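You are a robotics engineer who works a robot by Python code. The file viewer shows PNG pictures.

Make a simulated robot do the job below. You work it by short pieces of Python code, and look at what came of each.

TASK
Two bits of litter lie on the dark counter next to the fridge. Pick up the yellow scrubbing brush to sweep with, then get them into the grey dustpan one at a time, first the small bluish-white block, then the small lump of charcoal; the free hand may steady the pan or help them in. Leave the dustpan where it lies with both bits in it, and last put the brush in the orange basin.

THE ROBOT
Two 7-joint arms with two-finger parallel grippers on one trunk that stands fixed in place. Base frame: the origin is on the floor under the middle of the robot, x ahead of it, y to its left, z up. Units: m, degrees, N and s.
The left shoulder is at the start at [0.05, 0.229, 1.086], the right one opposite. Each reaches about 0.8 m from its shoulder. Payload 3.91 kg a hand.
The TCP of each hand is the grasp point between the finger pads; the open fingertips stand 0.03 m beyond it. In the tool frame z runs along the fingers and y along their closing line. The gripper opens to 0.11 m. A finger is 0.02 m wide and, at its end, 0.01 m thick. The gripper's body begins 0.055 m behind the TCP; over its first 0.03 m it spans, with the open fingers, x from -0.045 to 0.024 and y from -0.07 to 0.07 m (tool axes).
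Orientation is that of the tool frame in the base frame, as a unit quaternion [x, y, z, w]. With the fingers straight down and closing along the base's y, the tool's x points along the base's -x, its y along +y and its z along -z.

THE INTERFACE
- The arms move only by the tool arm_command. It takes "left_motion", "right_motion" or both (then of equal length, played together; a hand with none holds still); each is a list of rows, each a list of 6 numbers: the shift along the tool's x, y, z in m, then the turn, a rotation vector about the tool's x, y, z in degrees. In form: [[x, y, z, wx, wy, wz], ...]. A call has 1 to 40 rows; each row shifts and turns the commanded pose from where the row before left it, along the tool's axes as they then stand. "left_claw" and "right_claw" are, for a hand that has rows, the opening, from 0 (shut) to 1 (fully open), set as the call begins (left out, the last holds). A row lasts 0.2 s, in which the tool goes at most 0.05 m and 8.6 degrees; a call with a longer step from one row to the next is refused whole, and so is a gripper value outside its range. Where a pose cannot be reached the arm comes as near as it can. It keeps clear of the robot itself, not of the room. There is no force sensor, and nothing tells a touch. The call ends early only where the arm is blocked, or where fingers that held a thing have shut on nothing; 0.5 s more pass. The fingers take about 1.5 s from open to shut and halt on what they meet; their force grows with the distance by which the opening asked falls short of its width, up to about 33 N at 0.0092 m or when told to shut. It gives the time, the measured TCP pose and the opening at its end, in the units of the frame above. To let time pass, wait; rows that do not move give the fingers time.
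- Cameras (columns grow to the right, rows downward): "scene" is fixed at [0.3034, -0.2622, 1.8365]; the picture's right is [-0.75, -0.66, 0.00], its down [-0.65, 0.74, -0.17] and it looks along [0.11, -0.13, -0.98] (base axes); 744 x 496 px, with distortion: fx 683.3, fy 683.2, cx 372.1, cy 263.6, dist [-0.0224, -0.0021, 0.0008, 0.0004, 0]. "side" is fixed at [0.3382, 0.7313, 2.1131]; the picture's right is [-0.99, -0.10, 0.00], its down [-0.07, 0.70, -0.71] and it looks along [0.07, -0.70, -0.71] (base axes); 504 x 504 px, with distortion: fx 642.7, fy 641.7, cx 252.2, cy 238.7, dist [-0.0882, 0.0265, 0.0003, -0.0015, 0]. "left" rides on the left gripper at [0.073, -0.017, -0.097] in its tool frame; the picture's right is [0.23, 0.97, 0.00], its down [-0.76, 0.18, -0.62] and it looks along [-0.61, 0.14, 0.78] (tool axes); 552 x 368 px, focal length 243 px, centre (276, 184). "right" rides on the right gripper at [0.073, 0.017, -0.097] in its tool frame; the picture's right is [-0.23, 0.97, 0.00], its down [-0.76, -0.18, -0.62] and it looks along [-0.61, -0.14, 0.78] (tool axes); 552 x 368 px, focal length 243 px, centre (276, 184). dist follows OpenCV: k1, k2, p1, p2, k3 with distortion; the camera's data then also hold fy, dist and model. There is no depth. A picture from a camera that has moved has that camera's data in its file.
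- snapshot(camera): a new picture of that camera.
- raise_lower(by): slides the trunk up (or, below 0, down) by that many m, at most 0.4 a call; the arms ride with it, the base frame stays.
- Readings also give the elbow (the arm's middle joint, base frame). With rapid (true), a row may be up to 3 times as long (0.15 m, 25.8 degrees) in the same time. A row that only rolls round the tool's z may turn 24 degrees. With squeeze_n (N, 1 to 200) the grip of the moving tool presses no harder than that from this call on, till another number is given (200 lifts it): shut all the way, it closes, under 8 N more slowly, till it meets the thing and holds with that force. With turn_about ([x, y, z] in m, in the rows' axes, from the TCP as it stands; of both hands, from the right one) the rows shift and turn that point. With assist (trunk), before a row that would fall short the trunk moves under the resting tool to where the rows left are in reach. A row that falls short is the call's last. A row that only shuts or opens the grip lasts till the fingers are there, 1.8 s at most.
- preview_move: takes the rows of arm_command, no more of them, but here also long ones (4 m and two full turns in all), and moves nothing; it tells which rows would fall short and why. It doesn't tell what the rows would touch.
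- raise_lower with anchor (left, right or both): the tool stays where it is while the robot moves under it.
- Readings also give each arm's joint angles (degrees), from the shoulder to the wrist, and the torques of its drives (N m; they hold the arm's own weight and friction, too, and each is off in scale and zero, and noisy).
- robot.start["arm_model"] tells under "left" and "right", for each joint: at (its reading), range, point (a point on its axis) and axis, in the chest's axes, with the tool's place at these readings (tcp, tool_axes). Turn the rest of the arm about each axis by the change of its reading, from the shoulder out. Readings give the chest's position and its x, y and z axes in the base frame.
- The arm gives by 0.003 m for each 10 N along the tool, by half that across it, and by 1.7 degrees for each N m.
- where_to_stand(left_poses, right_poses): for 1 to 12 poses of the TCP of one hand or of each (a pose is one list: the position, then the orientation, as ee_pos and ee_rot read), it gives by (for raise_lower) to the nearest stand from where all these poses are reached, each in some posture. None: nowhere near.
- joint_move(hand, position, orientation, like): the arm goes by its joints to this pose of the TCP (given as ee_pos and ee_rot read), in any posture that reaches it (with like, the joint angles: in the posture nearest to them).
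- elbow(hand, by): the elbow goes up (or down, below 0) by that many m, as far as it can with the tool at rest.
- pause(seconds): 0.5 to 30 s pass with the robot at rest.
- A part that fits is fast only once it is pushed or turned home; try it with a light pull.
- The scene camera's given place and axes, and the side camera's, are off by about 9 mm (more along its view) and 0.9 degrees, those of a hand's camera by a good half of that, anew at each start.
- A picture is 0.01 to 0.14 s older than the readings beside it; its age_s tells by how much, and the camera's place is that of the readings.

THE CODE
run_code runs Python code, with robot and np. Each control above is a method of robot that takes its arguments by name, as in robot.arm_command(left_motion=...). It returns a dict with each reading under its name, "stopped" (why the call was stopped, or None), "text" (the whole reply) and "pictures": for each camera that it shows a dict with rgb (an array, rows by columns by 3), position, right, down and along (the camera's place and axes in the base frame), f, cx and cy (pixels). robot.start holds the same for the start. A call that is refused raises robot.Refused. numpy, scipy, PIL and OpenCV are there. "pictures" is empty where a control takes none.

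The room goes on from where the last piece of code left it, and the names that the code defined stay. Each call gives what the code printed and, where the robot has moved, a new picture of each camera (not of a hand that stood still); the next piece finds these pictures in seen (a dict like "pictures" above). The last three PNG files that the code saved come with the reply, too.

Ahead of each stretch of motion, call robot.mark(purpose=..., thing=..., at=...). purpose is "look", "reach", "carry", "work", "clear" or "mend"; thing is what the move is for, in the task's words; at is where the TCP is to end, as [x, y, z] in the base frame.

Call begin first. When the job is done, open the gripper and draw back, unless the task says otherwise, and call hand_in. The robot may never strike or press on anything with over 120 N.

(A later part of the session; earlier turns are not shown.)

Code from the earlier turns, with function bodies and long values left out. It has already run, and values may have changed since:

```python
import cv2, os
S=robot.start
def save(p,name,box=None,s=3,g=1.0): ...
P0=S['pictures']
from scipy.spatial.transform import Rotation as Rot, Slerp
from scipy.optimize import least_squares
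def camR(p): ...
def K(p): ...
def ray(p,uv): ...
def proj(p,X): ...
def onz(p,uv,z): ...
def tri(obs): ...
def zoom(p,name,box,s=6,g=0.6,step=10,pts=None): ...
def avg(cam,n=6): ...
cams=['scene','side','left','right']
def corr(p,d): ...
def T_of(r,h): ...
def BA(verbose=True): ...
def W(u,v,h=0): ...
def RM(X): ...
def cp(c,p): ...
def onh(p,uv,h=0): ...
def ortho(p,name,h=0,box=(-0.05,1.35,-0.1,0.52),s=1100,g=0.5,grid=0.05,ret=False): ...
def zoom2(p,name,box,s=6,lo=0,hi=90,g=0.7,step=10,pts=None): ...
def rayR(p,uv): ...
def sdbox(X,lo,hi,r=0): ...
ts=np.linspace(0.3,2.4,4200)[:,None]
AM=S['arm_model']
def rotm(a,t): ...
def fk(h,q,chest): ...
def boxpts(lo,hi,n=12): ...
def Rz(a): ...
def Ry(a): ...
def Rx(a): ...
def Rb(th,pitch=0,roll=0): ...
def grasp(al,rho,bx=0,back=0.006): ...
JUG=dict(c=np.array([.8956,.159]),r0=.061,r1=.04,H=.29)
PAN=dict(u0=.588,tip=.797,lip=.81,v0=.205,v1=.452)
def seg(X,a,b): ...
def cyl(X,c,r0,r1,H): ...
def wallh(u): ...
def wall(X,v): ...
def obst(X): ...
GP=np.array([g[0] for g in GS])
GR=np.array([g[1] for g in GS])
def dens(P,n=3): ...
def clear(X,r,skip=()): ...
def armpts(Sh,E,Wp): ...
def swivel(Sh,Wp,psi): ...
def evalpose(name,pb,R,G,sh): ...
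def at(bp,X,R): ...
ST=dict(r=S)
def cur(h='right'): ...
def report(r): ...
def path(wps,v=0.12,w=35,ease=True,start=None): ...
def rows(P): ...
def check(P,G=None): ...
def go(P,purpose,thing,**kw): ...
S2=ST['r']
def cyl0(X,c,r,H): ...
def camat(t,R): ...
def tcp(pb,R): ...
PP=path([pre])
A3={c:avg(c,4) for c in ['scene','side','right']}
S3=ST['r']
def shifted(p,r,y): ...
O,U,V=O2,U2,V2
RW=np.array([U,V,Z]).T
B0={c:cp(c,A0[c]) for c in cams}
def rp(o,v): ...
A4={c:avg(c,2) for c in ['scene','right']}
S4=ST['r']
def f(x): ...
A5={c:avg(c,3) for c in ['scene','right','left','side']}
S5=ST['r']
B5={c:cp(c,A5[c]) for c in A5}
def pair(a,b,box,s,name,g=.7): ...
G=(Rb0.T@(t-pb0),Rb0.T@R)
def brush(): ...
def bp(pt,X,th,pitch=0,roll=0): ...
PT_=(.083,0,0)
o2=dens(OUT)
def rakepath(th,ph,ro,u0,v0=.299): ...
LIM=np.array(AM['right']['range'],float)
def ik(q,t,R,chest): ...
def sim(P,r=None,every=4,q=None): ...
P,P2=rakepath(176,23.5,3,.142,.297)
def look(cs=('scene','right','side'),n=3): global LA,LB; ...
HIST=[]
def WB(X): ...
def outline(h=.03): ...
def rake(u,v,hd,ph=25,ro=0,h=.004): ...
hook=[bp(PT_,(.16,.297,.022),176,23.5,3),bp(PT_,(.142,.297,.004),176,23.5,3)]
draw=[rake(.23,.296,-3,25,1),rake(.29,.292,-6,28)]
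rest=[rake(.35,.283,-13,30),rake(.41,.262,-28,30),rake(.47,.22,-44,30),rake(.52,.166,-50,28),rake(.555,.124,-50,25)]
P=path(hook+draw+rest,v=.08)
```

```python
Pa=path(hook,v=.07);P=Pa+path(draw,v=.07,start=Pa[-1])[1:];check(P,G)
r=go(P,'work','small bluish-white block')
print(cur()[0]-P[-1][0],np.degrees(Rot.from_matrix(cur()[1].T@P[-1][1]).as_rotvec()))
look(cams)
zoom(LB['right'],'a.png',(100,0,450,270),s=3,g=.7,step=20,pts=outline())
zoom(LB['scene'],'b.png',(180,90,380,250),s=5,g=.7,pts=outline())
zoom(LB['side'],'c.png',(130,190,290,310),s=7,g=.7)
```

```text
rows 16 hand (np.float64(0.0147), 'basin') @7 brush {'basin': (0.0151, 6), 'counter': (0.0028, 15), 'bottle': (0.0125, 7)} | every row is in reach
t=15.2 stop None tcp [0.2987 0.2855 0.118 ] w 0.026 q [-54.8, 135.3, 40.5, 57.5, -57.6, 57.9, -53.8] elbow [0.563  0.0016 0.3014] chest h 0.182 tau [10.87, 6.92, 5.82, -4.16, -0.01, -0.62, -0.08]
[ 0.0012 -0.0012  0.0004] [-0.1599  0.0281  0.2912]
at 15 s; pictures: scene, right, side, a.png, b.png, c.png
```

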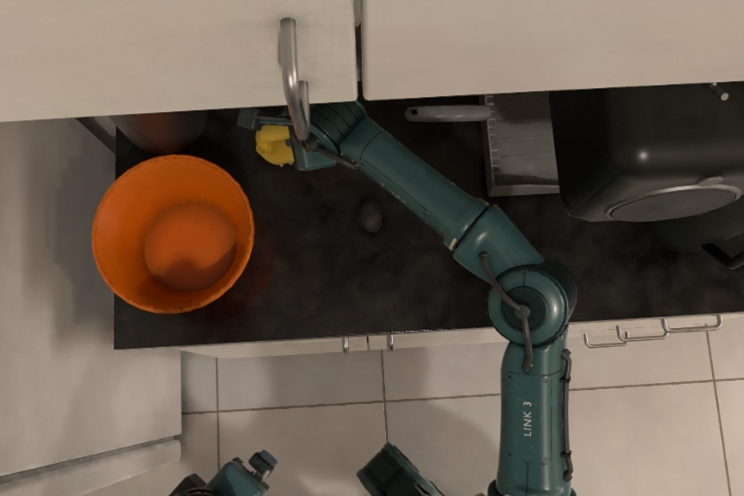

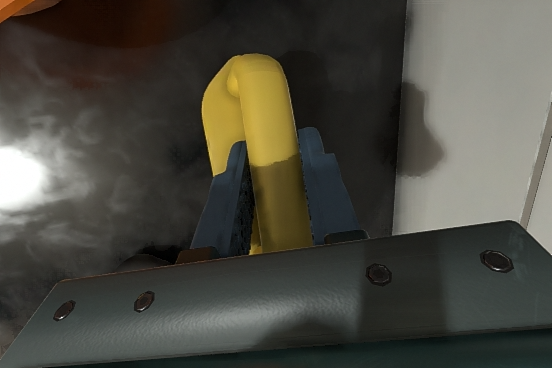

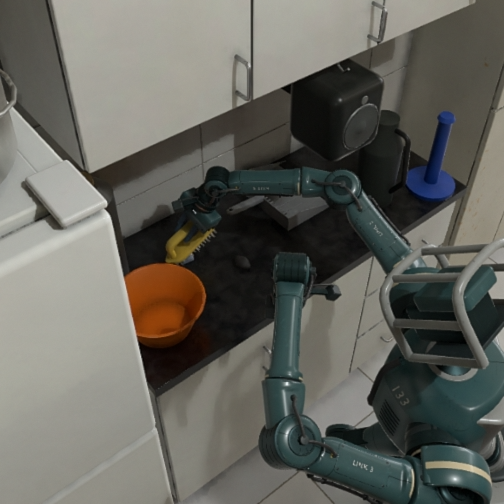

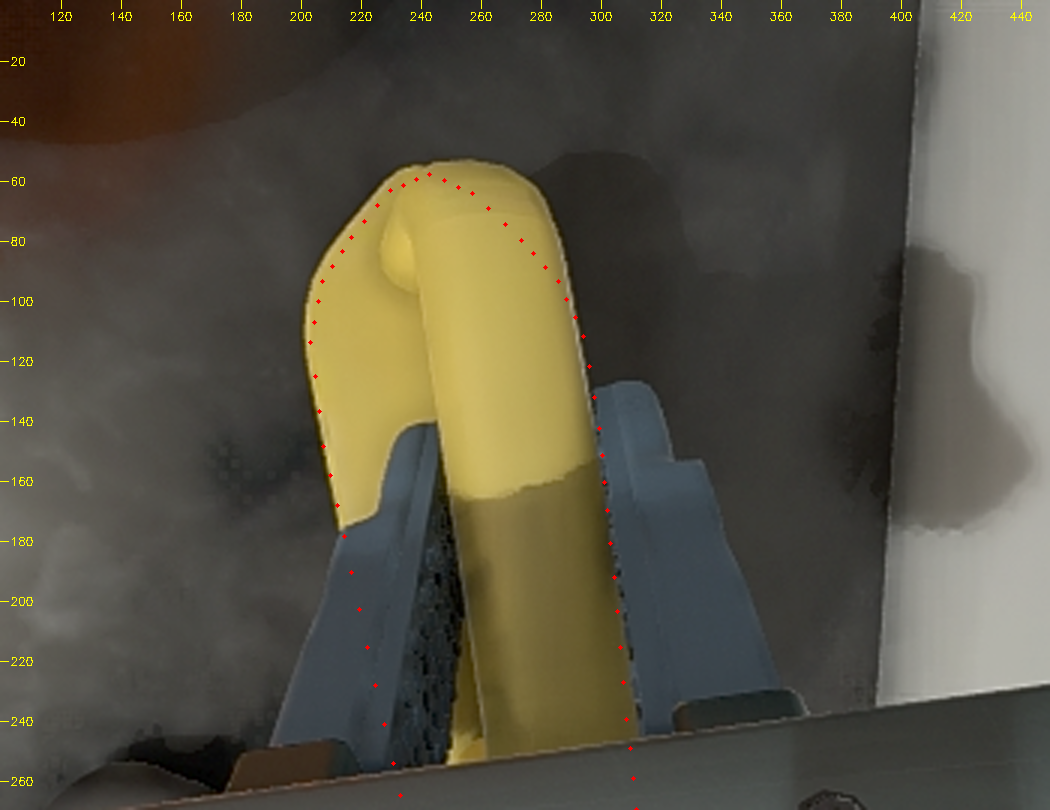

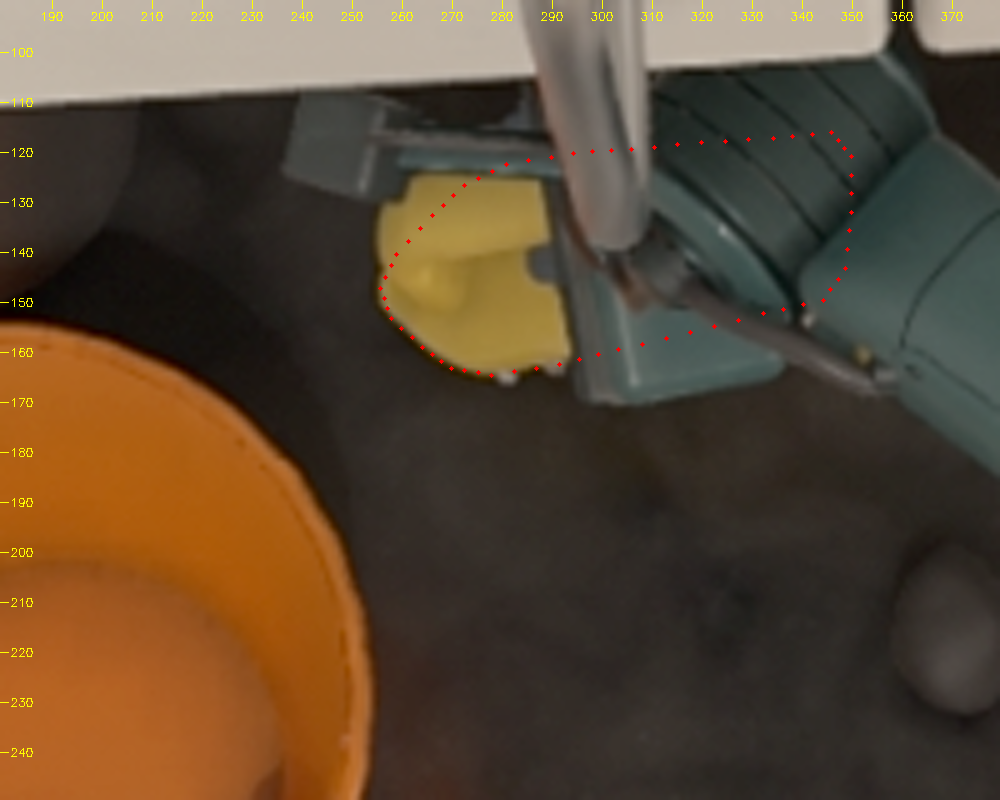

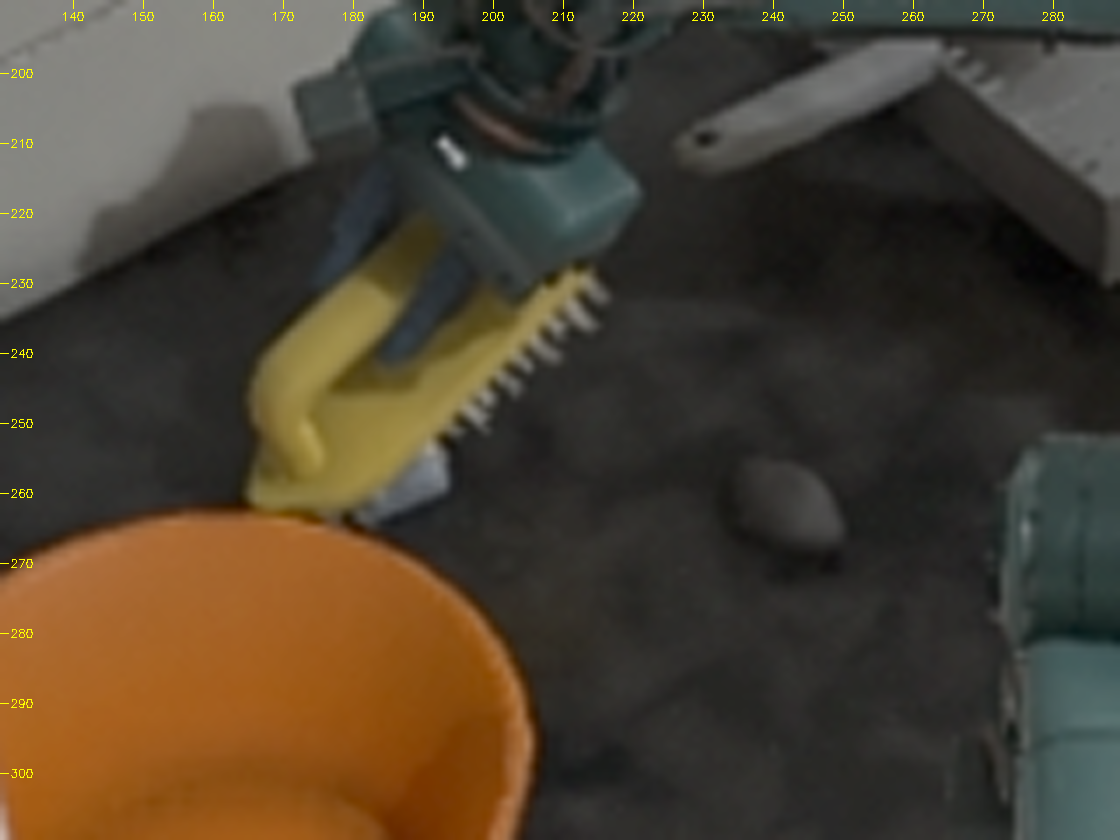

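```python
print(onh(LB['side'],(181.5,264.5)),onh(LB['side'],(194,259.5)))
print('coal by side',onh(LB['side'],(242,261.5),.014))
rr=robot.snapshot(camera='right');print(rr['text']);print(ST['r']['right_ee_pos'],ST['r']['right_ee_rot'])
pb,Rr=brush();print('pad tip',pb+Rr@PT_)
for nm,r_ in [('S',S),('S3',S3),('S4',S4),('S5',S5),('h0',HIST[0][0]),('now',ST['r'])]:
    p,Rc,_,_=fk('right',r_['right_joint angles'],r_['chest position']);print(nm,RM(p)-RM(r_['right_ee_pos']),r_['chest position'])
def tool_from_cam(p):
    t0,R0=T_of(S,'right');c0=P0['right'];Rc=R0.T@camR(c0);tc=R0.T@(c0['position']-t0)
    Rt=camR(p)@Rc.T;return RM(p['position']-Rt@tc),RW.T@Rt
for nm,r_,p in [('S3',S3,A3['right']),('S4',S4,A4['right']),('S5',S5,A5['right']),('h0',HIST[0][0],HIST[0][1]['right']),('now',ST['r'],LA['right'])]:
    t,R=tool_from_cam(p);print(nm,t-RM(r_['right_ee_pos']),np.degrees(Rot.from_matrix(R.T@RW.T@T_of(r_,'right')[1]).as_rotvec()))
```

```text
[ 0.2723  0.2861 -0.    ] [ 0.3098  0.2799 -0.    ]
coal by side [0.4004 0.1808 0.014 ]
taken
[0.6329, -0.4502, 0.9221] [0.863, 0.447, 0.21, 0.108]
pad tip [0.2496 0.2949 0.0042]
S [-0.      0.001   0.0008] [-0.0006, -0.0004, 1.0865]
S3 [-0.0011 -0.0011  0.0012] [-0.0003, 0.0014, 0.9855]
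S4 [-0.0017  0.     -0.0004] [0.0013, 0.0008, 0.9868]
S5 [-0.0007  0.0007  0.0009] [0.0014, 0.0008, 0.9868]
h0 [-0.0014 -0.0003  0.0003] [0.0014, 0.0007, 0.9868]
now [-0.0016  0.0014  0.0016] [0.0012, 0.0008, 0.9863]
S3 [-0.0036  0.0001  0.0034] [ 0.2787 -0.0461 -0.0891]
S4 [-0.0035  0.0001  0.0013] [ 0.1895 -0.0517  0.0104]
S5 [-0.002  -0.0002  0.0017] [ 0.263  -0.0216 -0.0739]
h0 [-0.0024 -0.0017  0.0006] [0.0909 0.1278 0.0924]
now [-0.0048 -0.0008  0.0013] [ 0.2947 -0.0844 -0.1331]
at 15 s; pictures: none, as the robot has not moved
```

```python
FKB=np.array([-.0011,.0003,.0007])
def meas(r):
    t,R=T_of(r,'right');p=fk('right',r['right_joint angles'],r['chest position'])[0]
    return .6*RM(t)+.4*(RM(p)-FKB),RW.T@R
def blend(a,b,k): return a[0]+k*(b[0]-a[0]),a[1]@Rot.from_rotvec(k*Rot.from_matrix(a[1].T@b[1]).as_rotvec()).as_matrix()
ST['est']=blend(P[-1],meas(ST['r']),.6)
def cur(): return ST['est']
def go(P,purpose,thing,**kw):
    robot.mark(purpose=purpose,thing=thing,at=[float(a) for a in W(*P[-1][0])])
    r=robot.arm_command(right_motion=rows(P),**kw);m=meas(r);e=m[0]-P[-1][0]
    ST['est']=blend(P[-1],m,.5 if np.linalg.norm(e)<.003 else 1);report(r)
    print('miss',e,np.degrees(Rot.from_matrix(m[1].T@P[-1][1]).as_rotvec()).round(2));return r
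t5,R5=T_of(S5,'right');MNT=(R5.T@(B5['right']['position']-t5),R5.T@camR(B5['right']))
def camat(t,R,p=None):
    p=dict(p or A5['right']);p['position']=W(*(t+R@MNT[0]));p['right'],p['down'],p['along']=(RW@R@MNT[1]).T;return p
def look(cs=('scene','right','side'),n=3):
    global LA,LB
    LA={c:avg(c,n) for c in cs};LB={c:cp(c,LA[c]) for c in cs};LB['right']=camat(*cur(),LA['right']);HIST.append((ST['r'],LA,LB,cur()));return LB
P=path([rake(.35,.285,-16,30),rake(.41,.264,-31,30),rake(.47,.223,-46,30)],v=.08);check(P,G);sim(P,every=0)
r=go(P,'work','small bluish-white block')
look()
zoom(LB['right'],'a.png',(0,0,552,300),s=2.5,g=.7,step=20,pts=outline())
zoom(LB['scene'],'b.png',(320,100,520,260),s=5,g=.7,pts=outline())
zoom(LB['side'],'c.png',(180,170,320,290),s=7,g=.7,pts=outline())
```

```text
rows 14 hand (np.float64(0.0647), 'panh') @10 brush {'counter': (0.0026, 6), 'panh': (0.0389, 11)} | every row is in reach
14 [-13. 118.   9.  96. -85.  67.   1.] err 0.000 elbow [ 0.708 -0.054  0.322] wrist [0.474 0.133 0.29 ] 0.0226 speaker
arm worst 0.0208 speaker 12
t=18.1 stop stopped in row 9 (right hand): the arm was blocked; the commanded pose is now the measured one tcp [0.3783 0.2541 0.1167] w 0.026 q [-37.4, 127.1, 27.2, 79.3, -73.3, 59.4, -24.2] elbow [ 0.6318 -0.0162  0.3234] chest h 0.181 tau [9.81, 10.58, 7.45, -4.92, -0.27, -0.58, -0.05]
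miss [-0.0925  0.0384 -0.0026] [-4.64 -7.   19.78]
at 18 s; pictures: scene, right, side, a.png, b.png, c.png
```

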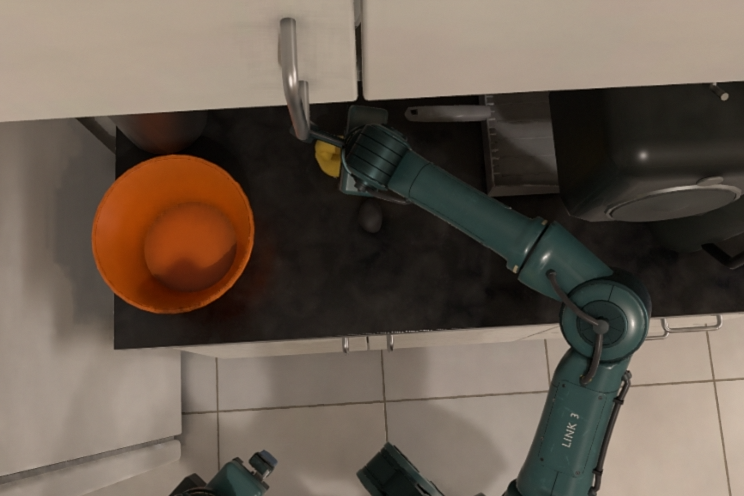

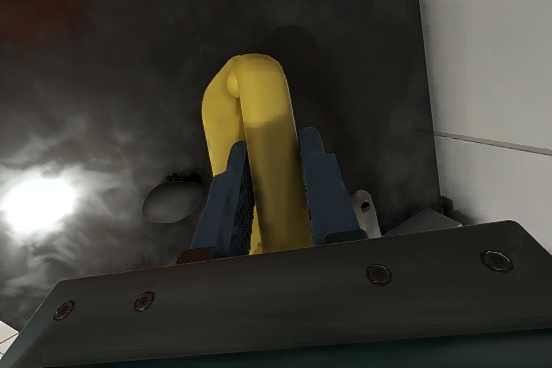

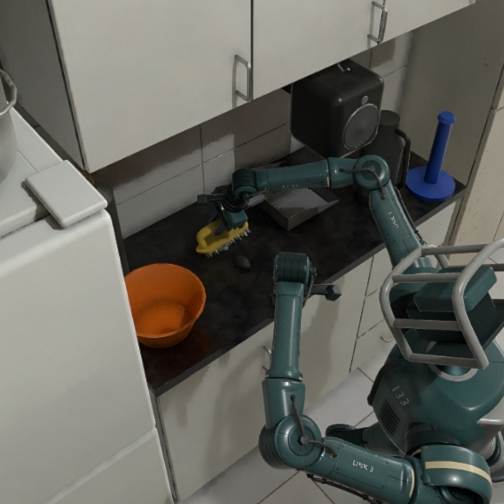

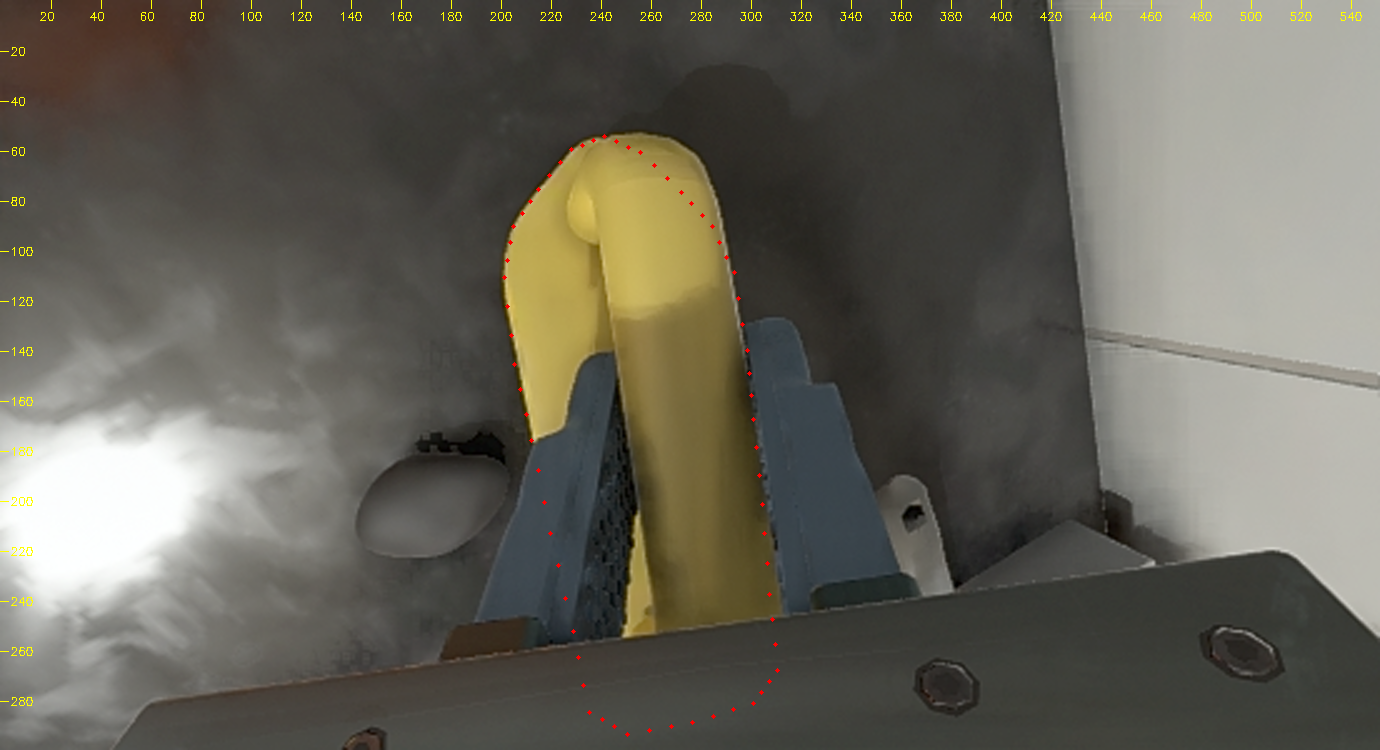

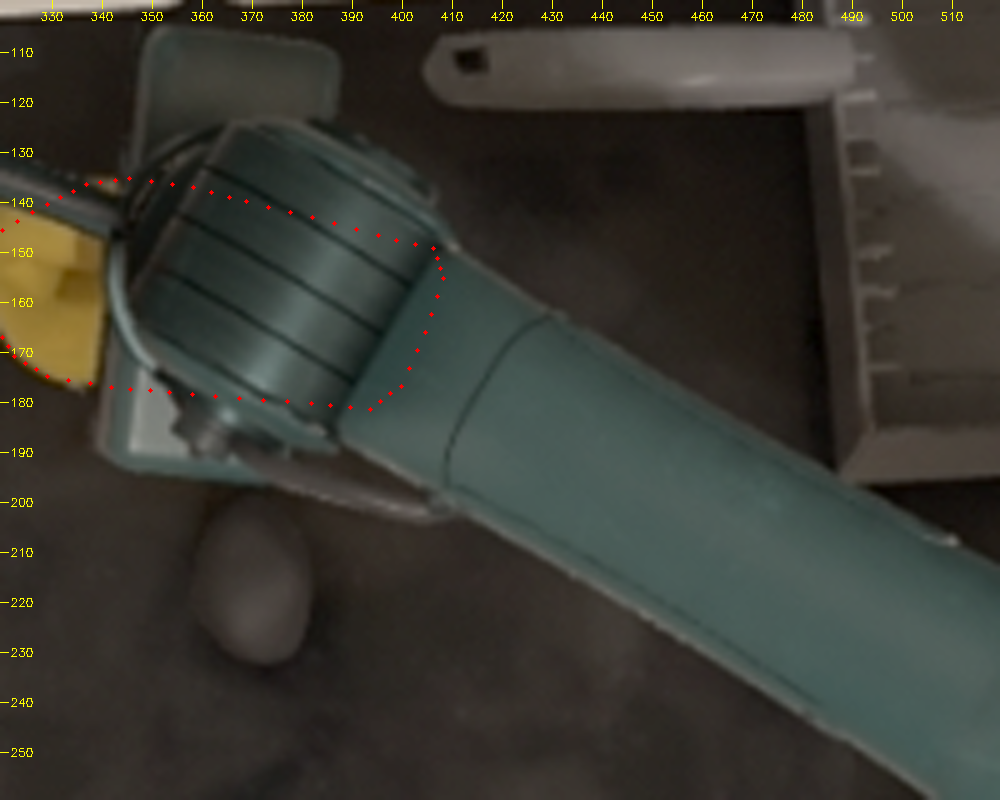

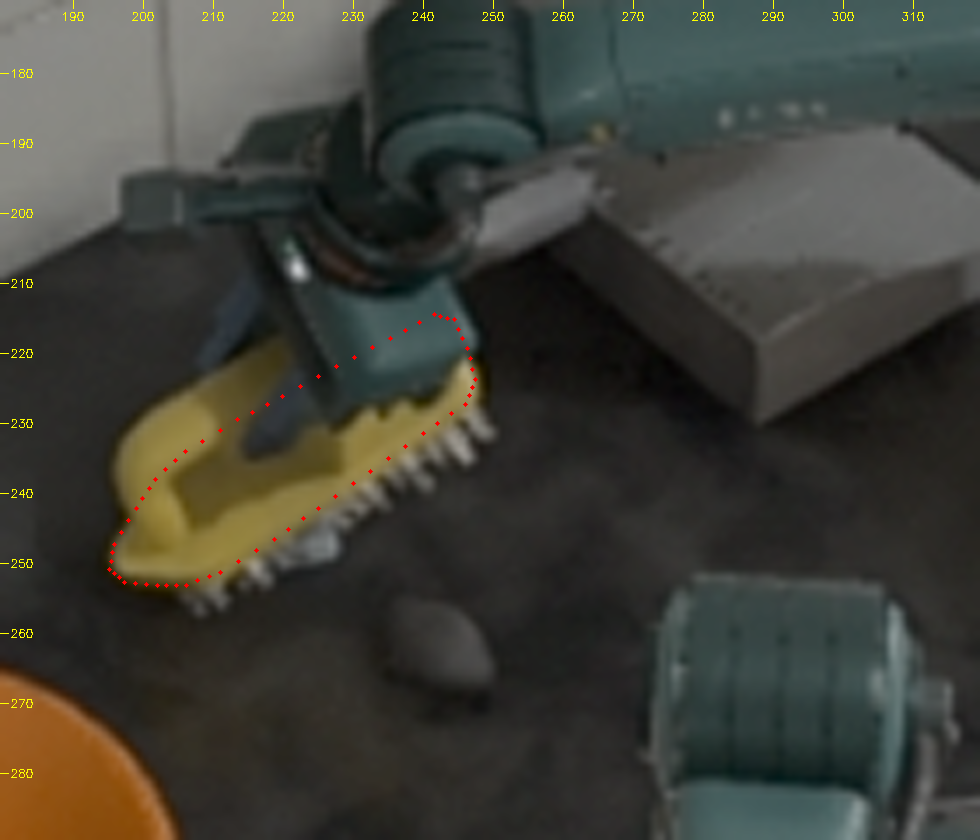

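```python
Pblk=P
q=HIST[1][0]['right_joint angles'];ch=ST['r']['chest position']
for i,(t,R) in enumerate(P):
    q,e=ik(q,t,R,ch);pts=RM(fk('right',q,ch)[2]);s_=np.linspace(0,1,61)[:,None];X=pts[3]+(pts[5]-pts[3])*s_
    d=sdbox(X,[.602,.08,.297],[.781,.258,.5],0);Rr=R@G[1].T
    print(i,'tcp',t.round(3),'tip',(t-Rr@G[0]+Rr@PT_).round(3),'axis to sharp box %.4f at %.3f from elbow'%(d.min(),.3*s_[d.argmin(),0]),X[d.argmin()].round(3),q.round())
print('block near-front corner',onh(LB['side'],(227.5,249.3)),onh(LB['side'],(220,251)))
pb,Rr=brush();print('tip',pb+Rr@PT_,'th',np.degrees(np.arctan2(Rr[1,0],Rr[0,0])))
print(ST['r']['text'])
pts=fk('right',ST['r']['right_joint angles'],ch)[2];ax=pts[3]+(pts[5]-pts[3])*np.linspace(0,1,11)[:,None]
bx=WB(boxpts([.602,.08,.297],[.781,.258,.497]))
zoom(LB['scene'],'a.png',(440,140,700,380),s=4.5,g=.6,pts=np.r_[ax,bx])
zoom(LB['side'],'b.png',(270,70,420,230),s=7,g=.6,pts=np.r_[ax,bx])
dd=np.abs(cv2.GaussianBlur(LA['side']['rgb'].astype(float),(0,0),1)-cv2.GaussianBlur(A5['side']['rgb'].astype(float),(0,0),1))
pair(A5['scene'],LA['scene'],(530,70,744,260),3.3,'c.png',g=.55)
```

```text
0 tcp [0.298 0.286 0.118] tip [0.249 0.296 0.004] axis to sharp box 0.0802 at 0.030 from elbow [0.543 0.026 0.3  ] [-55. 135.  40.  58. -58.  58. -54.]
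1 tcp [0.304 0.286 0.118] tip [0.255 0.296 0.004] axis to sharp box 0.0778 at 0.035 from elbow [0.544 0.029 0.301] [-54. 135.  40.  59. -58.  58. -52.]
2 tcp [0.315 0.285 0.119] tip [0.268 0.297 0.004] axis to sharp box 0.0727 at 0.040 from elbow [0.549 0.03  0.303] [-52. 134.  38.  61. -60.  58. -50.]
3 tcp [0.331 0.283 0.119] tip [0.286 0.297 0.004] axis to sharp box 0.0663 at 0.050 from elbow [0.554 0.034 0.306] [-49. 132.  36.  64. -62.  58. -46.]
4 tcp [0.346 0.281 0.119] tip [0.302 0.296 0.004] axis to sharp box 0.0604 at 0.060 from elbow [0.559 0.038 0.309] [-47. 131.  34.  67. -64.  58. -42.]
5 tcp [0.361 0.277 0.119] tip [0.319 0.296 0.004] axis to sharp box 0.0549 at 0.070 from elbow [0.563 0.041 0.31 ] [-44. 129.  31.  70. -66.  58. -38.]
6 tcp [0.376 0.273 0.119] tip [0.335 0.294 0.004] axis to sharp box 0.0501 at 0.080 from elbow [0.568 0.043 0.312] [-40. 128.  29.  73. -69.  58. -33.]
7 tcp [0.391 0.267 0.119] tip [0.351 0.291 0.004] axis to sharp box 0.0461 at 0.095 from elbow [0.569 0.048 0.312] [-37. 126.  26.  77. -71.  59. -27.]
8 tcp [0.405 0.261 0.119] tip [0.367 0.287 0.004] axis to sharp box 0.0429 at 0.105 from elbow [0.573 0.048 0.312] [-33. 125.  23.  80. -74.  60. -22.]
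9 tcp [0.419 0.254 0.119] tip [0.383 0.282 0.004] axis to sharp box 0.0404 at 0.120 from elbow [0.573 0.052 0.311] [-30. 124.  21.  83. -76.  61. -17.]
10 tcp [0.432 0.246 0.119] tip [0.398 0.277 0.004] axis to sharp box 0.0385 at 0.130 from elbow [0.576 0.052 0.311] [-26. 122.  18.  86. -78.  62. -12.]
11 tcp [0.445 0.237 0.119] tip [0.412 0.27  0.004] axis to sharp box 0.0375 at 0.140 from elbow [0.579 0.051 0.309] [-22. 121.  15.  90. -81.  63.  -8.]
12 tcp [0.458 0.227 0.119] tip [0.427 0.262 0.004] axis to sharp box 0.0374 at 0.155 from elbow [0.577 0.052 0.307] [-18. 120.  13.  93. -83.  65.  -3.]
13 tcp [0.467 0.219 0.119] tip [0.437 0.255 0.004] axis to sharp box 0.0379 at 0.160 from elbow [0.58  0.049 0.306] [-15. 119.  10.  95. -84.  66.  -0.]
14 tcp [0.471 0.216 0.119] tip [0.442 0.252 0.004] axis to sharp box 0.0383 at 0.165 from elbow [0.58  0.049 0.305] [-13. 118.   9.  96. -85.  67.   1.]
block near-front corner [ 0.4055  0.2529 -0.    ] [ 0.3852  0.2608 -0.    ]
tip [0.3404 0.2776 0.0007] th 155.12065692288468
clock: 18.1
left_ee_pos: [0.349, -0.0522, 1.0492]
left_ee_rot: [-0.001, 1.0, 0.0, -0.001]
left_gripper_width: 0.11
left_joint angles: [115.9, 2.9, -71.8, 83.3, -64.8, 110.5, -90.7]
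left_joint torques: [11.5, 3.17, 5.52, -2.18, -0.03, 0.01, 0.04]
left_elbow: [0.3265, 0.2262, 1.125]
right_ee_pos: [0.5546, -0.484, 0.9215]
right_ee_rot: [0.926, 0.305, 0.166, 0.147]
right_gripper_width: 0.026
right_joint angles: [-37.4, 127.1, 27.2, 79.3, -73.3, 59.4, -24.2]
right_joint torques: [9.81, 10.58, 7.45, -4.92, -0.27, -0.58, -0.05]
right_elbow: [0.1841, -0.4731, 1.1275]
right joints allow a turn about the tool's z of: [210.0, -150.0]
trunk travel left (down, up): [-0.206, 0.297]
chest position: [0.0001, -0.0011, 0.985]
chest axes: [[1.0, 0.0, -0.0001], [0.0, 1.0, 0.0003], [0.0001, -0.0003, 1.0]]
stopped in row 9 (right hand): the arm was blocked; the commanded pose is now the measured one
at 18 s; pictures: a.png, b.png, c.png
```

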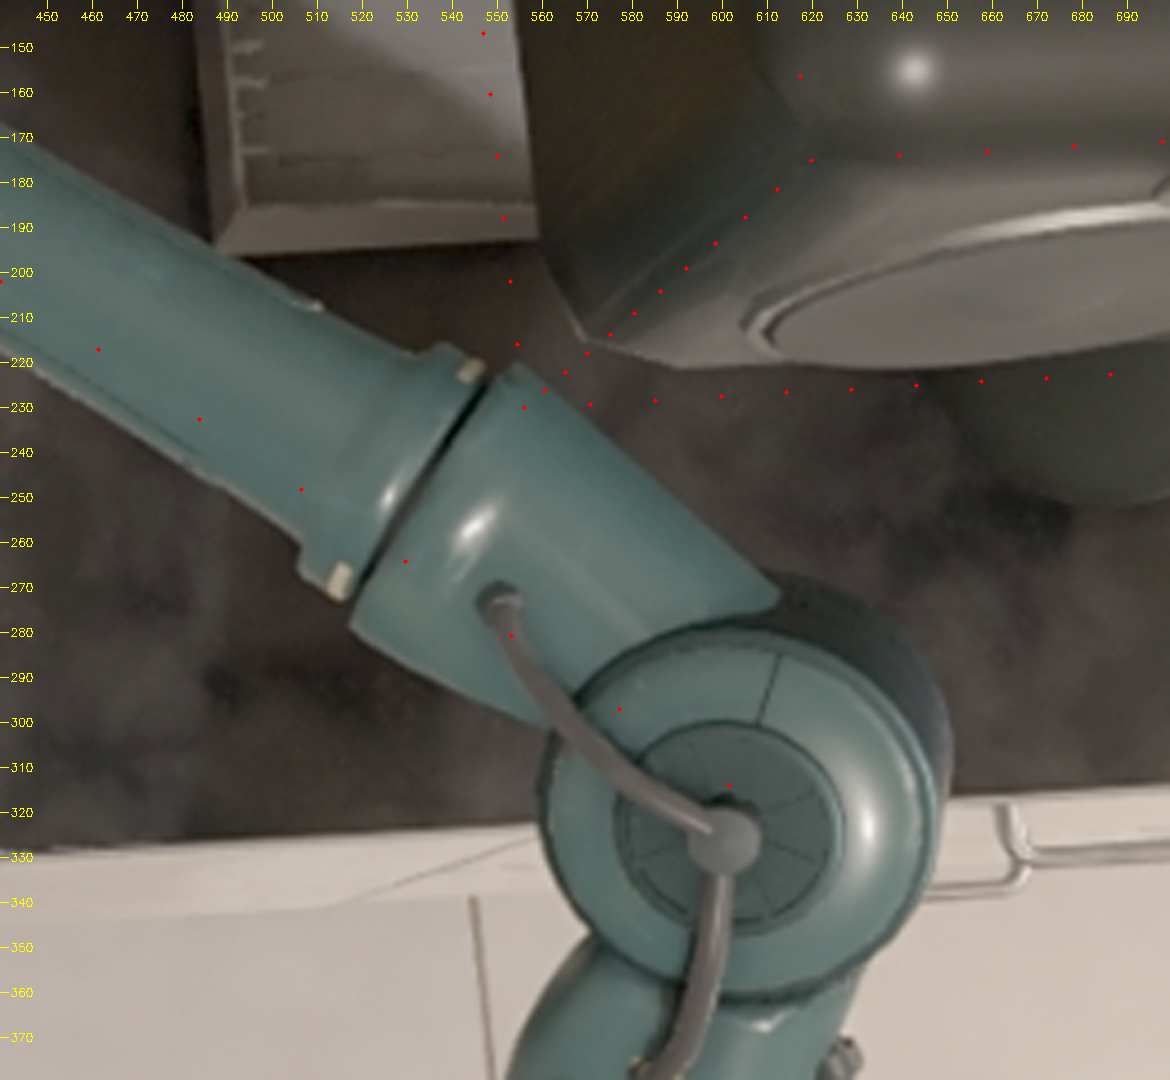

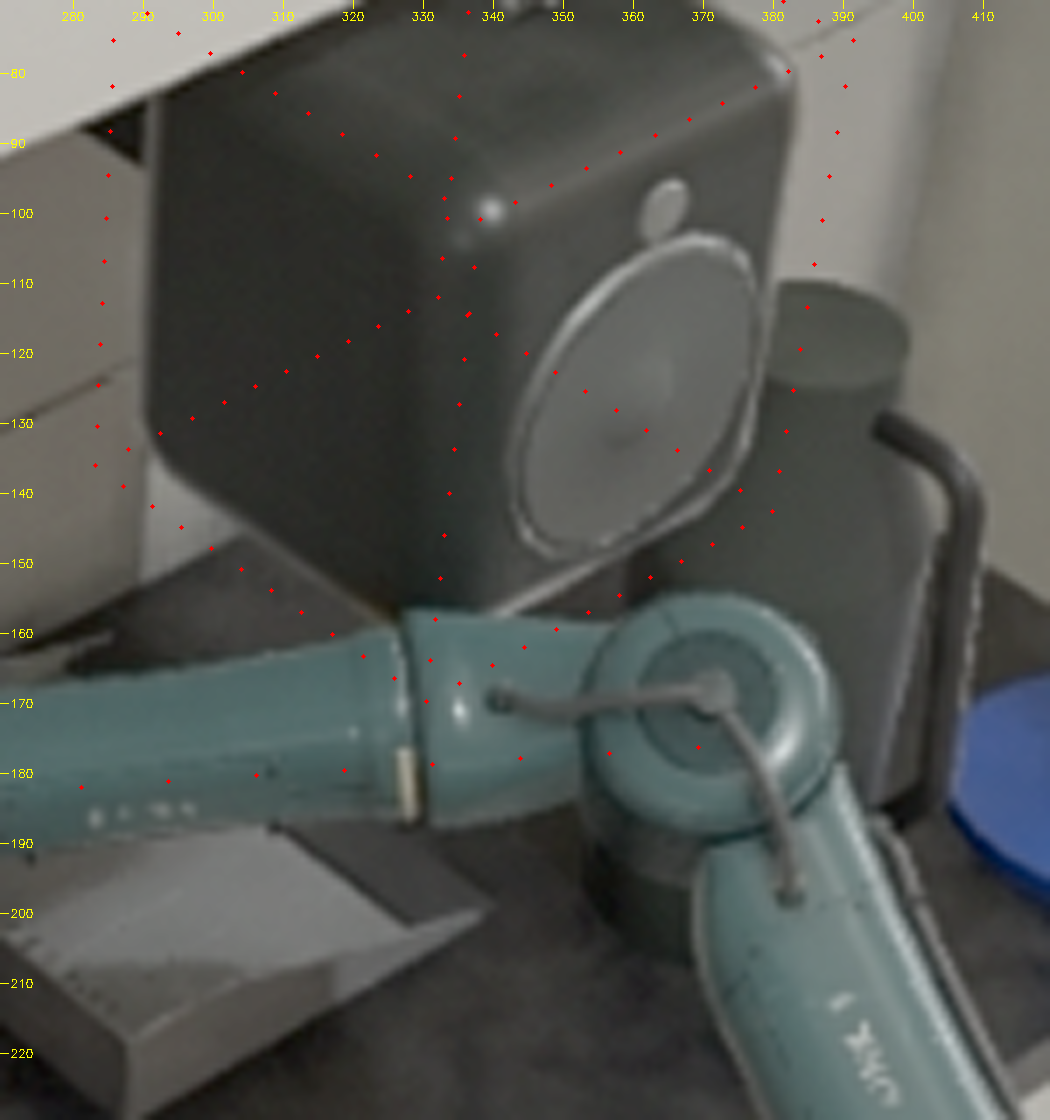

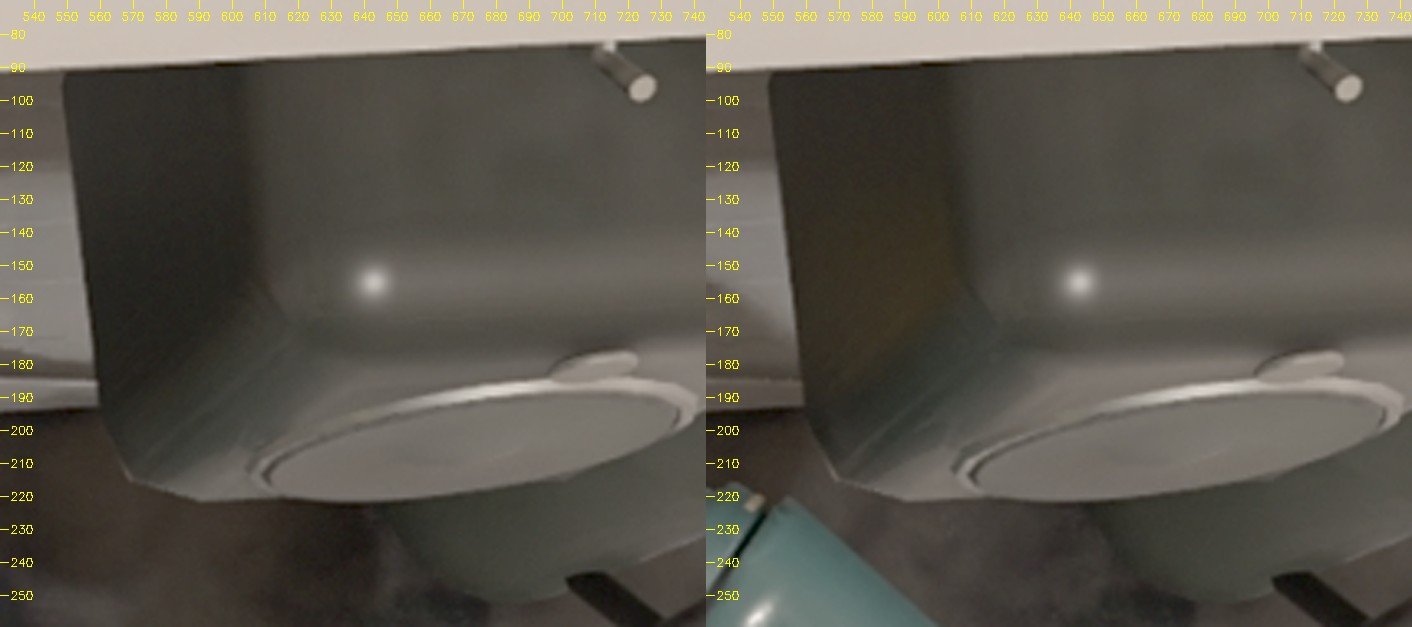

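```python
sil=[('scene',(548.5,95)),('scene',(553,140)),('scene',(558.5,188)),('scene',(569,215)),('scene',(591,221)),('scene',(612,220)),('scene',(700,215)),('scene',(743,195)),
('side',(290.5,90)),('side',(290,128)),('side',(294,137)),('side',(320,156.5)),('side',(350,59)),('side',(376,73)),('side',(383.3,82)),('side',(380,108)),('side',(332,161)),('side',(342,157)),('side',(359,148.3)),('side',(371,141.5))]
RS=[rayR(B0[c],uv) for c,uv in sil]
f=lambda x:np.r_[[sdbox(o+ts*v,x[:3],x[3:6],x[6]).min() for o,v in RS]]
s=least_squares(f,[.6,.083,.28,.78,.27,.5,.025]);print('speaker',s.x,s.fun)
_ob=obst
def obst(X):
    d=_ob(X);d['speaker']=sdbox(X,[.600,.076,.296],[.783,.26,.5]);return d
def armsph(q,ch):
    _,_,pts,ax=fk('right',q,ch);pts=RM(pts);ax=ax@RW;s_=np.linspace(0,1,15)[:,None]
    f=(pts[4]-pts[5])/np.linalg.norm(pts[4]-pts[5])
    X=np.r_[pts[5]+(pts[4]-pts[5])*s_,[pts[4]+f*a for a in(.015,.03,.045,.06)],[pts[3]+ax[3]*a for a in(-.02,0,.02)],pts[1]+(pts[3]-pts[1])*s_]
    return X,np.r_[np.linspace(.046,.035,15),[.037]*4,[.055]*3,[.045]*15],pts
def sim(P,r=None,every=4,q=None,ch=None):
    r=r or ST['r'];q=r['right_joint angles'] if q is None else q;ch=r['chest position'] if ch is None else ch;worst=(1,'')
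    for i,(t,R) in enumerate(P):
        q,e=ik(q,t,R,ch);X,rad,pts=armsph(q,ch);c=clear(X,rad);worst=min(worst,c+(i,))
        if (every and i%every==0) or i==len(P)-1 or e>.002: print(i,q.round(),'err %.3f'%e,'elbow',pts[3].round(3),'wrist',pts[5].round(3),*c,'hand',*clear(t+GP@R.T,GR))
    print('arm worst',*worst);return q
def elbow_q(q,pose,by,ch=None):
    ch=ST['r']['chest position'] if ch is None else ch;q=np.array(q,float);z0=fk('right',q,ch)[2][3][2]
    for i in range(300):
        p,Rc,pts,ax=fk('right',q,ch);dz=z0+by-pts[3][2]
        if abs(dz)<.002:break
        n=np.linalg.svd(np.r_[np.cross(ax,p-pts).T,ax.T])[2][-1];g=fk('right',q+n,ch)[2][3][2]-pts[3][2]
        q,_=ik(q+n*np.sign(g*dz),*pose,ch)
    return q
print('now',clear(*armsph(ST['r']['right_joint angles'],ST['r']['chest position'])[:2]))
for by in (0,.04,.06):
    q=elbow_q(ST['r']['right_joint angles'],cur(),by);print('by',by)
    P=path([rake(.395,.272,-30,31),rake(.47,.223,-46,31),rake(.52,.168,-51,29),rake(.555,.126,-50,26)],v=.08);q=sim(P,q=q,every=4)
```

```text
speaker [0.6023 0.0816 0.2968 0.7802 0.2547 0.4959 0.0305] [ 0.      0.0002  0.0001  0.0004 -0.0004 -0.0002 -0.0002  0.0001  0.0018 -0.0018 -0.0014  0.001  -0.0007  0.0007 -0.     -0.0001 -0.0005 -0.0003  0.0009
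  0.0005]
now (np.float64(0.0007), 'speaker')
by 0
0 [-37. 127.  27.  79. -73.  59. -24.] err 0.000 elbow [ 0.633 -0.019  0.324] wrist [0.409 0.178 0.288] 0.0004 speaker hand 0.08 counter
4 [-33. 125.  23.  80. -76.  63. -16.] err 0.000 elbow [ 0.65  -0.025  0.326] wrist [0.434 0.181 0.292] -0.0074 speaker hand 0.0653 panh
8 [-16. 118.  12.  95. -85.  69.   0.] err 0.000 elbow [ 0.703 -0.049  0.32 ] wrist [0.469 0.138 0.292] -0.0135 speaker hand 0.0777 panh
12 [  9. 110.  -4. 108. -93.  77.   8.] err 0.000 elbow [ 0.758 -0.075  0.29 ] wrist [0.507 0.091 0.289] -0.0072 speaker hand 0.0457 speaker
16 [ 34. 118. -30. 121. -91.  70.  10.] err 0.000 elbow [ 0.796 -0.132  0.305] wrist [0.55  0.038 0.284] 0.0147 speaker hand 0.016 speaker
18 [ 39. 122. -36. 124. -91.  67.   9.] err 0.000 elbow [ 0.805 -0.153  0.311] wrist [0.563 0.023 0.282] 0.0198 speaker hand 0.0178 speaker
arm worst -0.0139 speaker 9
by 0.04
0 [-32. 136.  11.  79. -58.  50. -29.] err 0.000 elbow [ 0.606 -0.036  0.363] wrist [0.409 0.178 0.288] 0.0245 speaker hand 0.08 counter
4 [-28. 136.   5.  80. -59.  52. -21.] err 0.000 elbow [ 0.618 -0.044  0.369] wrist [0.434 0.181 0.292] 0.0182 speaker hand 0.0653 panh
8 [-15. 137.  -7.  95. -64.  50.  -6.] err 0.000 elbow [ 0.65  -0.079  0.395] wrist [0.469 0.138 0.292] 0.0163 speaker hand 0.0777 panh
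12 [ -1. 140. -19. 108. -68.  46.   3.] err 0.000 elbow [ 0.683 -0.12   0.412] wrist [0.507 0.091 0.289] 0.0174 speaker hand 0.0457 speaker
16 [ 12. 143. -31. 121. -72.  41.   5.] err 0.000 elbow [ 0.717 -0.171  0.421] wrist [0.55  0.038 0.284] 0.018 speaker hand 0.016 speaker
18 [ 17. 144. -35. 124. -74.  39.   4.] err 0.000 elbow [ 0.727 -0.187  0.421] wrist [0.563 0.023 0.282] 0.0198 speaker hand 0.0178 speaker
arm worst 0.0155 speaker 9
by 0.06
0 [-31. 143.   2.  79. -46.  45. -35.] err 0.000 elbow [ 0.583 -0.048  0.382] wrist [0.409 0.178 0.288] 0.0443 speaker hand 0.08 counter
4 [-28. 143.  -4.  80. -46.  46. -27.] err 0.000 elbow [ 0.59  -0.056  0.39 ] wrist [0.434 0.181 0.292] 0.0385 speaker hand 0.0653 panh
8 [-17. 147. -15.  95. -50.  42. -13.] err 0.000 elbow [ 0.612 -0.093  0.42 ] wrist [0.469 0.138 0.292] 0.0357 speaker hand 0.0777 panh
12 [ -5. 147. -23. 108. -58.  39.  -3.] err 0.000 elbow [ 0.651 -0.13   0.434] wrist [0.507 0.09  0.289] 0.0257 speaker hand 0.0457 speaker
16 [ 10. 147. -32. 121. -68.  37.   2.] err 0.000 elbow [ 0.698 -0.175  0.434] wrist [0.55  0.038 0.284] 0.018 speaker hand 0.016 speaker
18 [ 14. 147. -35. 124. -71.  36.   3.] err 0.000 elbow [ 0.714 -0.19   0.431] wrist [0.563 0.023 0.282] 0.0198 speaker hand 0.0178 speaker
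arm worst 0.018 speaker 16
at 18 s; pictures: none, as the robot has not moved
```

```python
NOSE=(.091,0,0)
def wallh(u): return np.interp(u-PAN['tip'],[-.21,-.175,-.137,-.097,-.043,-.02,0],[.048,.048,.042,.031,.017,.009,.003])
def N(u,v,th,ph=0,h=.002,ro=0): return bp(NOSE,(u,v,h),th,ph,ro)
q=elbow_q(ST['r']['right_joint angles'],cur(),.055)
Pr=path([rake(.395,.272,-30,30),rake(.465,.225,-48,30),rake(.505,.177,-55,27),rake(.535,.137,-55,24)],v=.08);q=sim(Pr,q=q,every=4)
Pt=path([N(.485,.183,105,16,.004),N(.472,.192,88)],start=Pr[-1]);q=sim(Pt,q=q,every=3)
Ps=path([N(.76,.192,88)],start=Pt[-1]);q=sim(Ps,q=q,every=4)
Pg=path([N(.755,.14,60),N(.79,.09,36),N(.826,.10,35,3)],start=Ps[-1]);q=sim(Pg,q=q,every=4);qg=q
for by in(0,-.08,-.14):
    print('elbow',by);q=elbow_q(qg,Pg[-1],by)
    Ph=path([N(.83,.16,33,4),N(.838,.20,38,6),N(.838,.235,55,8),N(.845,.29,65,8),N(.875,.385,75,3,.005),N(.75,.40,90,0,.01)],start=Pg[-1],v=.08);q=sim(Ph,q=q,every=4)
```

```text
0 [-31. 141.   4.  79. -50.  46. -33.] err 0.000 elbow [ 0.59  -0.045  0.378] wrist [0.409 0.178 0.288] 0.0386 speaker hand 0.08 counter
4 [-27. 141.  -3.  82. -50.  45. -24.] err 0.000 elbow [ 0.602 -0.056  0.388] wrist [0.439 0.177 0.29 ] 0.031 speaker hand 0.0643 panh
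8 [-16. 147. -15.  97. -53.  41.  -7.] err 0.000 elbow [ 0.615 -0.097  0.423] wrist [0.47 0.13 0.29] 0.0377 speaker hand 0.0821 panh
12 [ -3. 147. -23. 112. -66.  38.   9.] err 0.000 elbow [ 0.656 -0.137  0.435] wrist [0.504 0.074 0.284] 0.0341 speaker hand 0.0485 speaker
16 [  9. 147. -30. 123. -75.  36.  16.] err 0.000 elbow [ 0.696 -0.174  0.435] wrist [0.538 0.028 0.277] 0.0339 speaker hand 0.0323 speaker
arm worst 0.031 speaker 4
0 [  9. 147. -30. 123. -75.  36.  16.] err 0.000 elbow [ 0.696 -0.174  0.435] wrist [0.538 0.028 0.277] 0.0339 speaker hand 0.0323 speaker
3 [  5. 147. -23. 127. -87.  43.  45.] err 0.000 elbow [ 0.682 -0.163  0.437] wrist [0.5   0.006 0.268] 0.0742 speaker hand 0.0753 counter
6 [  -6.  147.   -9.  132. -101.   56.   83.] err 0.000 elbow [ 0.644 -0.13   0.436] wrist [ 0.444 -0.026  0.237] 0.1178 speaker hand 0.064 counter
9 [ -19.  147.    2.  134. -109.   71.  108.] err 0.000 elbow [ 0.6  -0.09  0.42] wrist [ 0.404 -0.051  0.196] 0.1012 speaker hand 0.0472 counter
arm worst 0.0339 speaker 0
0 [ -19.  147.    2.  134. -109.   71.  108.] err 0.000 elbow [ 0.6  -0.09  0.42] wrist [ 0.404 -0.051  0.196] 0.1012 speaker hand 0.0472 counter
4 [  -6.  142.  -15.  140. -118.   67.  104.] err 0.000 elbow [ 0.661 -0.115  0.42 ] wrist [ 0.471 -0.051  0.196] 0.1151 speaker hand 0.0472 counter
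8 [  11.  145.  -42.  143. -132.   56.   99.] err 0.000 elbow [ 0.713 -0.171  0.424] wrist [ 0.559 -0.051  0.196] 0.1136 speaker hand 0.0472 counter
12 [  28.  147.  -66.  139. -142.   45.   88.] err 0.000 elbow [ 0.763 -0.232  0.405] wrist [ 0.646 -0.051  0.196] 0.1155 speaker hand 0.0472 counter
15 [  44.  147.  -76.  135. -140.   44.   71.] err 0.000 elbow [ 0.806 -0.273  0.363] wrist [ 0.692 -0.051  0.196] 0.1155 speaker hand 0.0472 counter
arm worst 0.1012 speaker 0
0 [  44.  147.  -76.  135. -140.   44.   71.] err 0.000 elbow [ 0.806 -0.273  0.363] wrist [ 0.692 -0.051  0.196] 0.1155 speaker hand 0.0472 counter
4 [  37.  136.  -59.  142. -127.   76.   89.] err 0.000 elbow [ 0.8   -0.209  0.356] wrist [ 0.602 -0.049  0.195] 0.1146 speaker hand 0.0473 counter
8 [  30.  125.  -46.  135. -110.  102.  108.] err 0.000 elbow [ 0.791 -0.148  0.33 ] wrist [ 0.558 -0.014  0.195] 0.0907 speaker hand 0.0474 counter
12 [  34.  129.  -52.  128. -107.   97.  101.] err 0.000 elbow [ 0.797 -0.171  0.339] wrist [0.6   0.015 0.208] 0.0611 speaker hand 0.0519 counter
arm worst 0.0611 speaker 12
elbow 0
0 [  34.  129.  -52.  128. -107.   97.  101.] err 0.000 elbow [ 0.797 -0.171  0.339] wrist [0.6   0.015 0.208] 0.0611 speaker hand 0.0519 counter
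4 [  30.  122.  -47.  116. -107.   99.   97.] err 0.000 elbow [ 0.791 -0.137  0.32 ] wrist [0.602 0.07  0.211] 0.0326 speaker hand 0.0373 speaker
8 [  30.  121.  -48.  106. -110.   90.   81.] err 0.000 elbow [ 0.791 -0.132  0.313] wrist [0.634 0.107 0.223] 0.0127 speaker hand 0.0253 speaker
12 [  36.  124.  -57.  101. -113.   69.   59.] err 0.000 elbow [ 0.802 -0.155  0.317] wrist [0.69  0.109 0.228] 0.0088 speaker hand 0.0112 jug
16 [  35.  117.  -57.   85. -114.   58.   45.] err 0.000 elbow [ 0.801 -0.128  0.29 ] wrist [0.734 0.157 0.22 ] 0.0109 speaker hand 0.0075 jug
20 [  36.  114.  -59.   78. -115.   48.   38.] err 0.000 elbow [ 0.8   -0.119  0.277] wrist [0.757 0.171 0.21 ] 0.0196 speaker hand 0.0106 jug
24 [  37.  114.  -57.   87. -120.   46.   41.] err 0.000 elbow [ 0.8   -0.119  0.277] wrist [0.712 0.159 0.205] 0.0244 speaker hand 0.0431 speaker
26 [  37.  113.  -55.   90. -123.   48.   42.] err 0.000 elbow [ 0.799 -0.116  0.274] wrist [0.69  0.155 0.204] 0.0265 speaker hand 0.0443 speaker
arm worst 0.0071 speaker 14
elbow -0.08
0 [  59.  120.  -64.  128. -116.  113.   95.] err 0.000 elbow [ 0.832 -0.169  0.261] wrist [0.6   0.015 0.208] 0.0611 speaker hand 0.0519 counter
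4 [  57.  113.  -61.  116. -118.  113.   90.] err 0.000 elbow [ 0.819 -0.135  0.247] wrist [0.602 0.07  0.211] 0.0393 speaker hand 0.0373 speaker
8 [  56.  112.  -60.  106. -121.  103.   75.] err 0.000 elbow [ 0.817 -0.13   0.245] wrist [0.634 0.107 0.223] 0.0259 speaker hand 0.0253 speaker
12 [  58.  117.  -65.  101. -122.   81.   53.] err 0.000 elbow [ 0.828 -0.156  0.255] wrist [0.69  0.109 0.228] 0.0199 speaker hand 0.0112 jug
16 [  58.  112.  -66.   85. -123.   68.   39.] err 0.000 elbow [ 0.819 -0.131  0.239] wrist [0.734 0.157 0.22 ] 0.0279 speaker hand 0.0075 jug
20 [  59.  110.  -68.   78. -123.   57.   32.] err 0.000 elbow [ 0.816 -0.123  0.233] wrist [0.757 0.171 0.21 ] 0.0282 jug hand 0.0106 jug
24 [  59.  110.  -67.   87. -126.   55.   34.] err 0.000 elbow [ 0.815 -0.122  0.232] wrist [0.712 0.159 0.205] 0.0409 speaker hand 0.0431 speaker
26 [  59.  109.  -66.   90. -127.   55.   35.] err 0.000 elbow [ 0.813 -0.118  0.229] wrist [0.69  0.155 0.204] 0.0427 speaker hand 0.0443 speaker
arm worst 0.0199 speaker 12
elbow -0.14
0 [  66.  119.  -69.  128. -119.  116.   93.] err 0.000 elbow [ 0.837 -0.168  0.24 ] wrist [0.6   0.015 0.208] 0.0611 speaker hand 0.0519 counter
4 [  60.  112.  -64.  116. -120.  115.   89.] err 0.000 elbow [ 0.821 -0.134  0.238] wrist [0.602 0.07  0.211] 0.0393 speaker hand 0.0373 speaker
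8 [  60.  111.  -62.  106. -123.  104.   74.] err 0.000 elbow [ 0.819 -0.13   0.237] wrist [0.634 0.107 0.223] 0.0271 speaker hand 0.0253 speaker
12 [  62.  117.  -66.  101. -123.   83.   52.] err 0.000 elbow [ 0.83  -0.156  0.246] wrist [0.69  0.109 0.228] 0.0212 speaker hand 0.0112 jug
16 [  62.  111.  -67.   85. -124.   69.   38.] err 0.000 elbow [ 0.82  -0.131  0.233] wrist [0.734 0.157 0.22 ] 0.03 speaker hand 0.0075 jug
20 [  62.  109.  -70.   78. -124.   58.   31.] err 0.000 elbow [ 0.817 -0.123  0.227] wrist [0.757 0.171 0.21 ] 0.028 jug hand 0.0106 jug
24 [  63.  109.  -69.   87. -127.   56.   33.] err 0.000 elbow [ 0.816 -0.122  0.226] wrist [0.712 0.159 0.205] 0.0429 speaker hand 0.0431 speaker
26 [  63.  108.  -68.   90. -128.   56.   34.] err 0.000 elbow [ 0.814 -0.118  0.223] wrist [0.69  0.155 0.204] 0.0444 speaker hand 0.0443 speaker
arm worst 0.0212 speaker 11
at 18 s; pictures: none, as the robot has not moved
```

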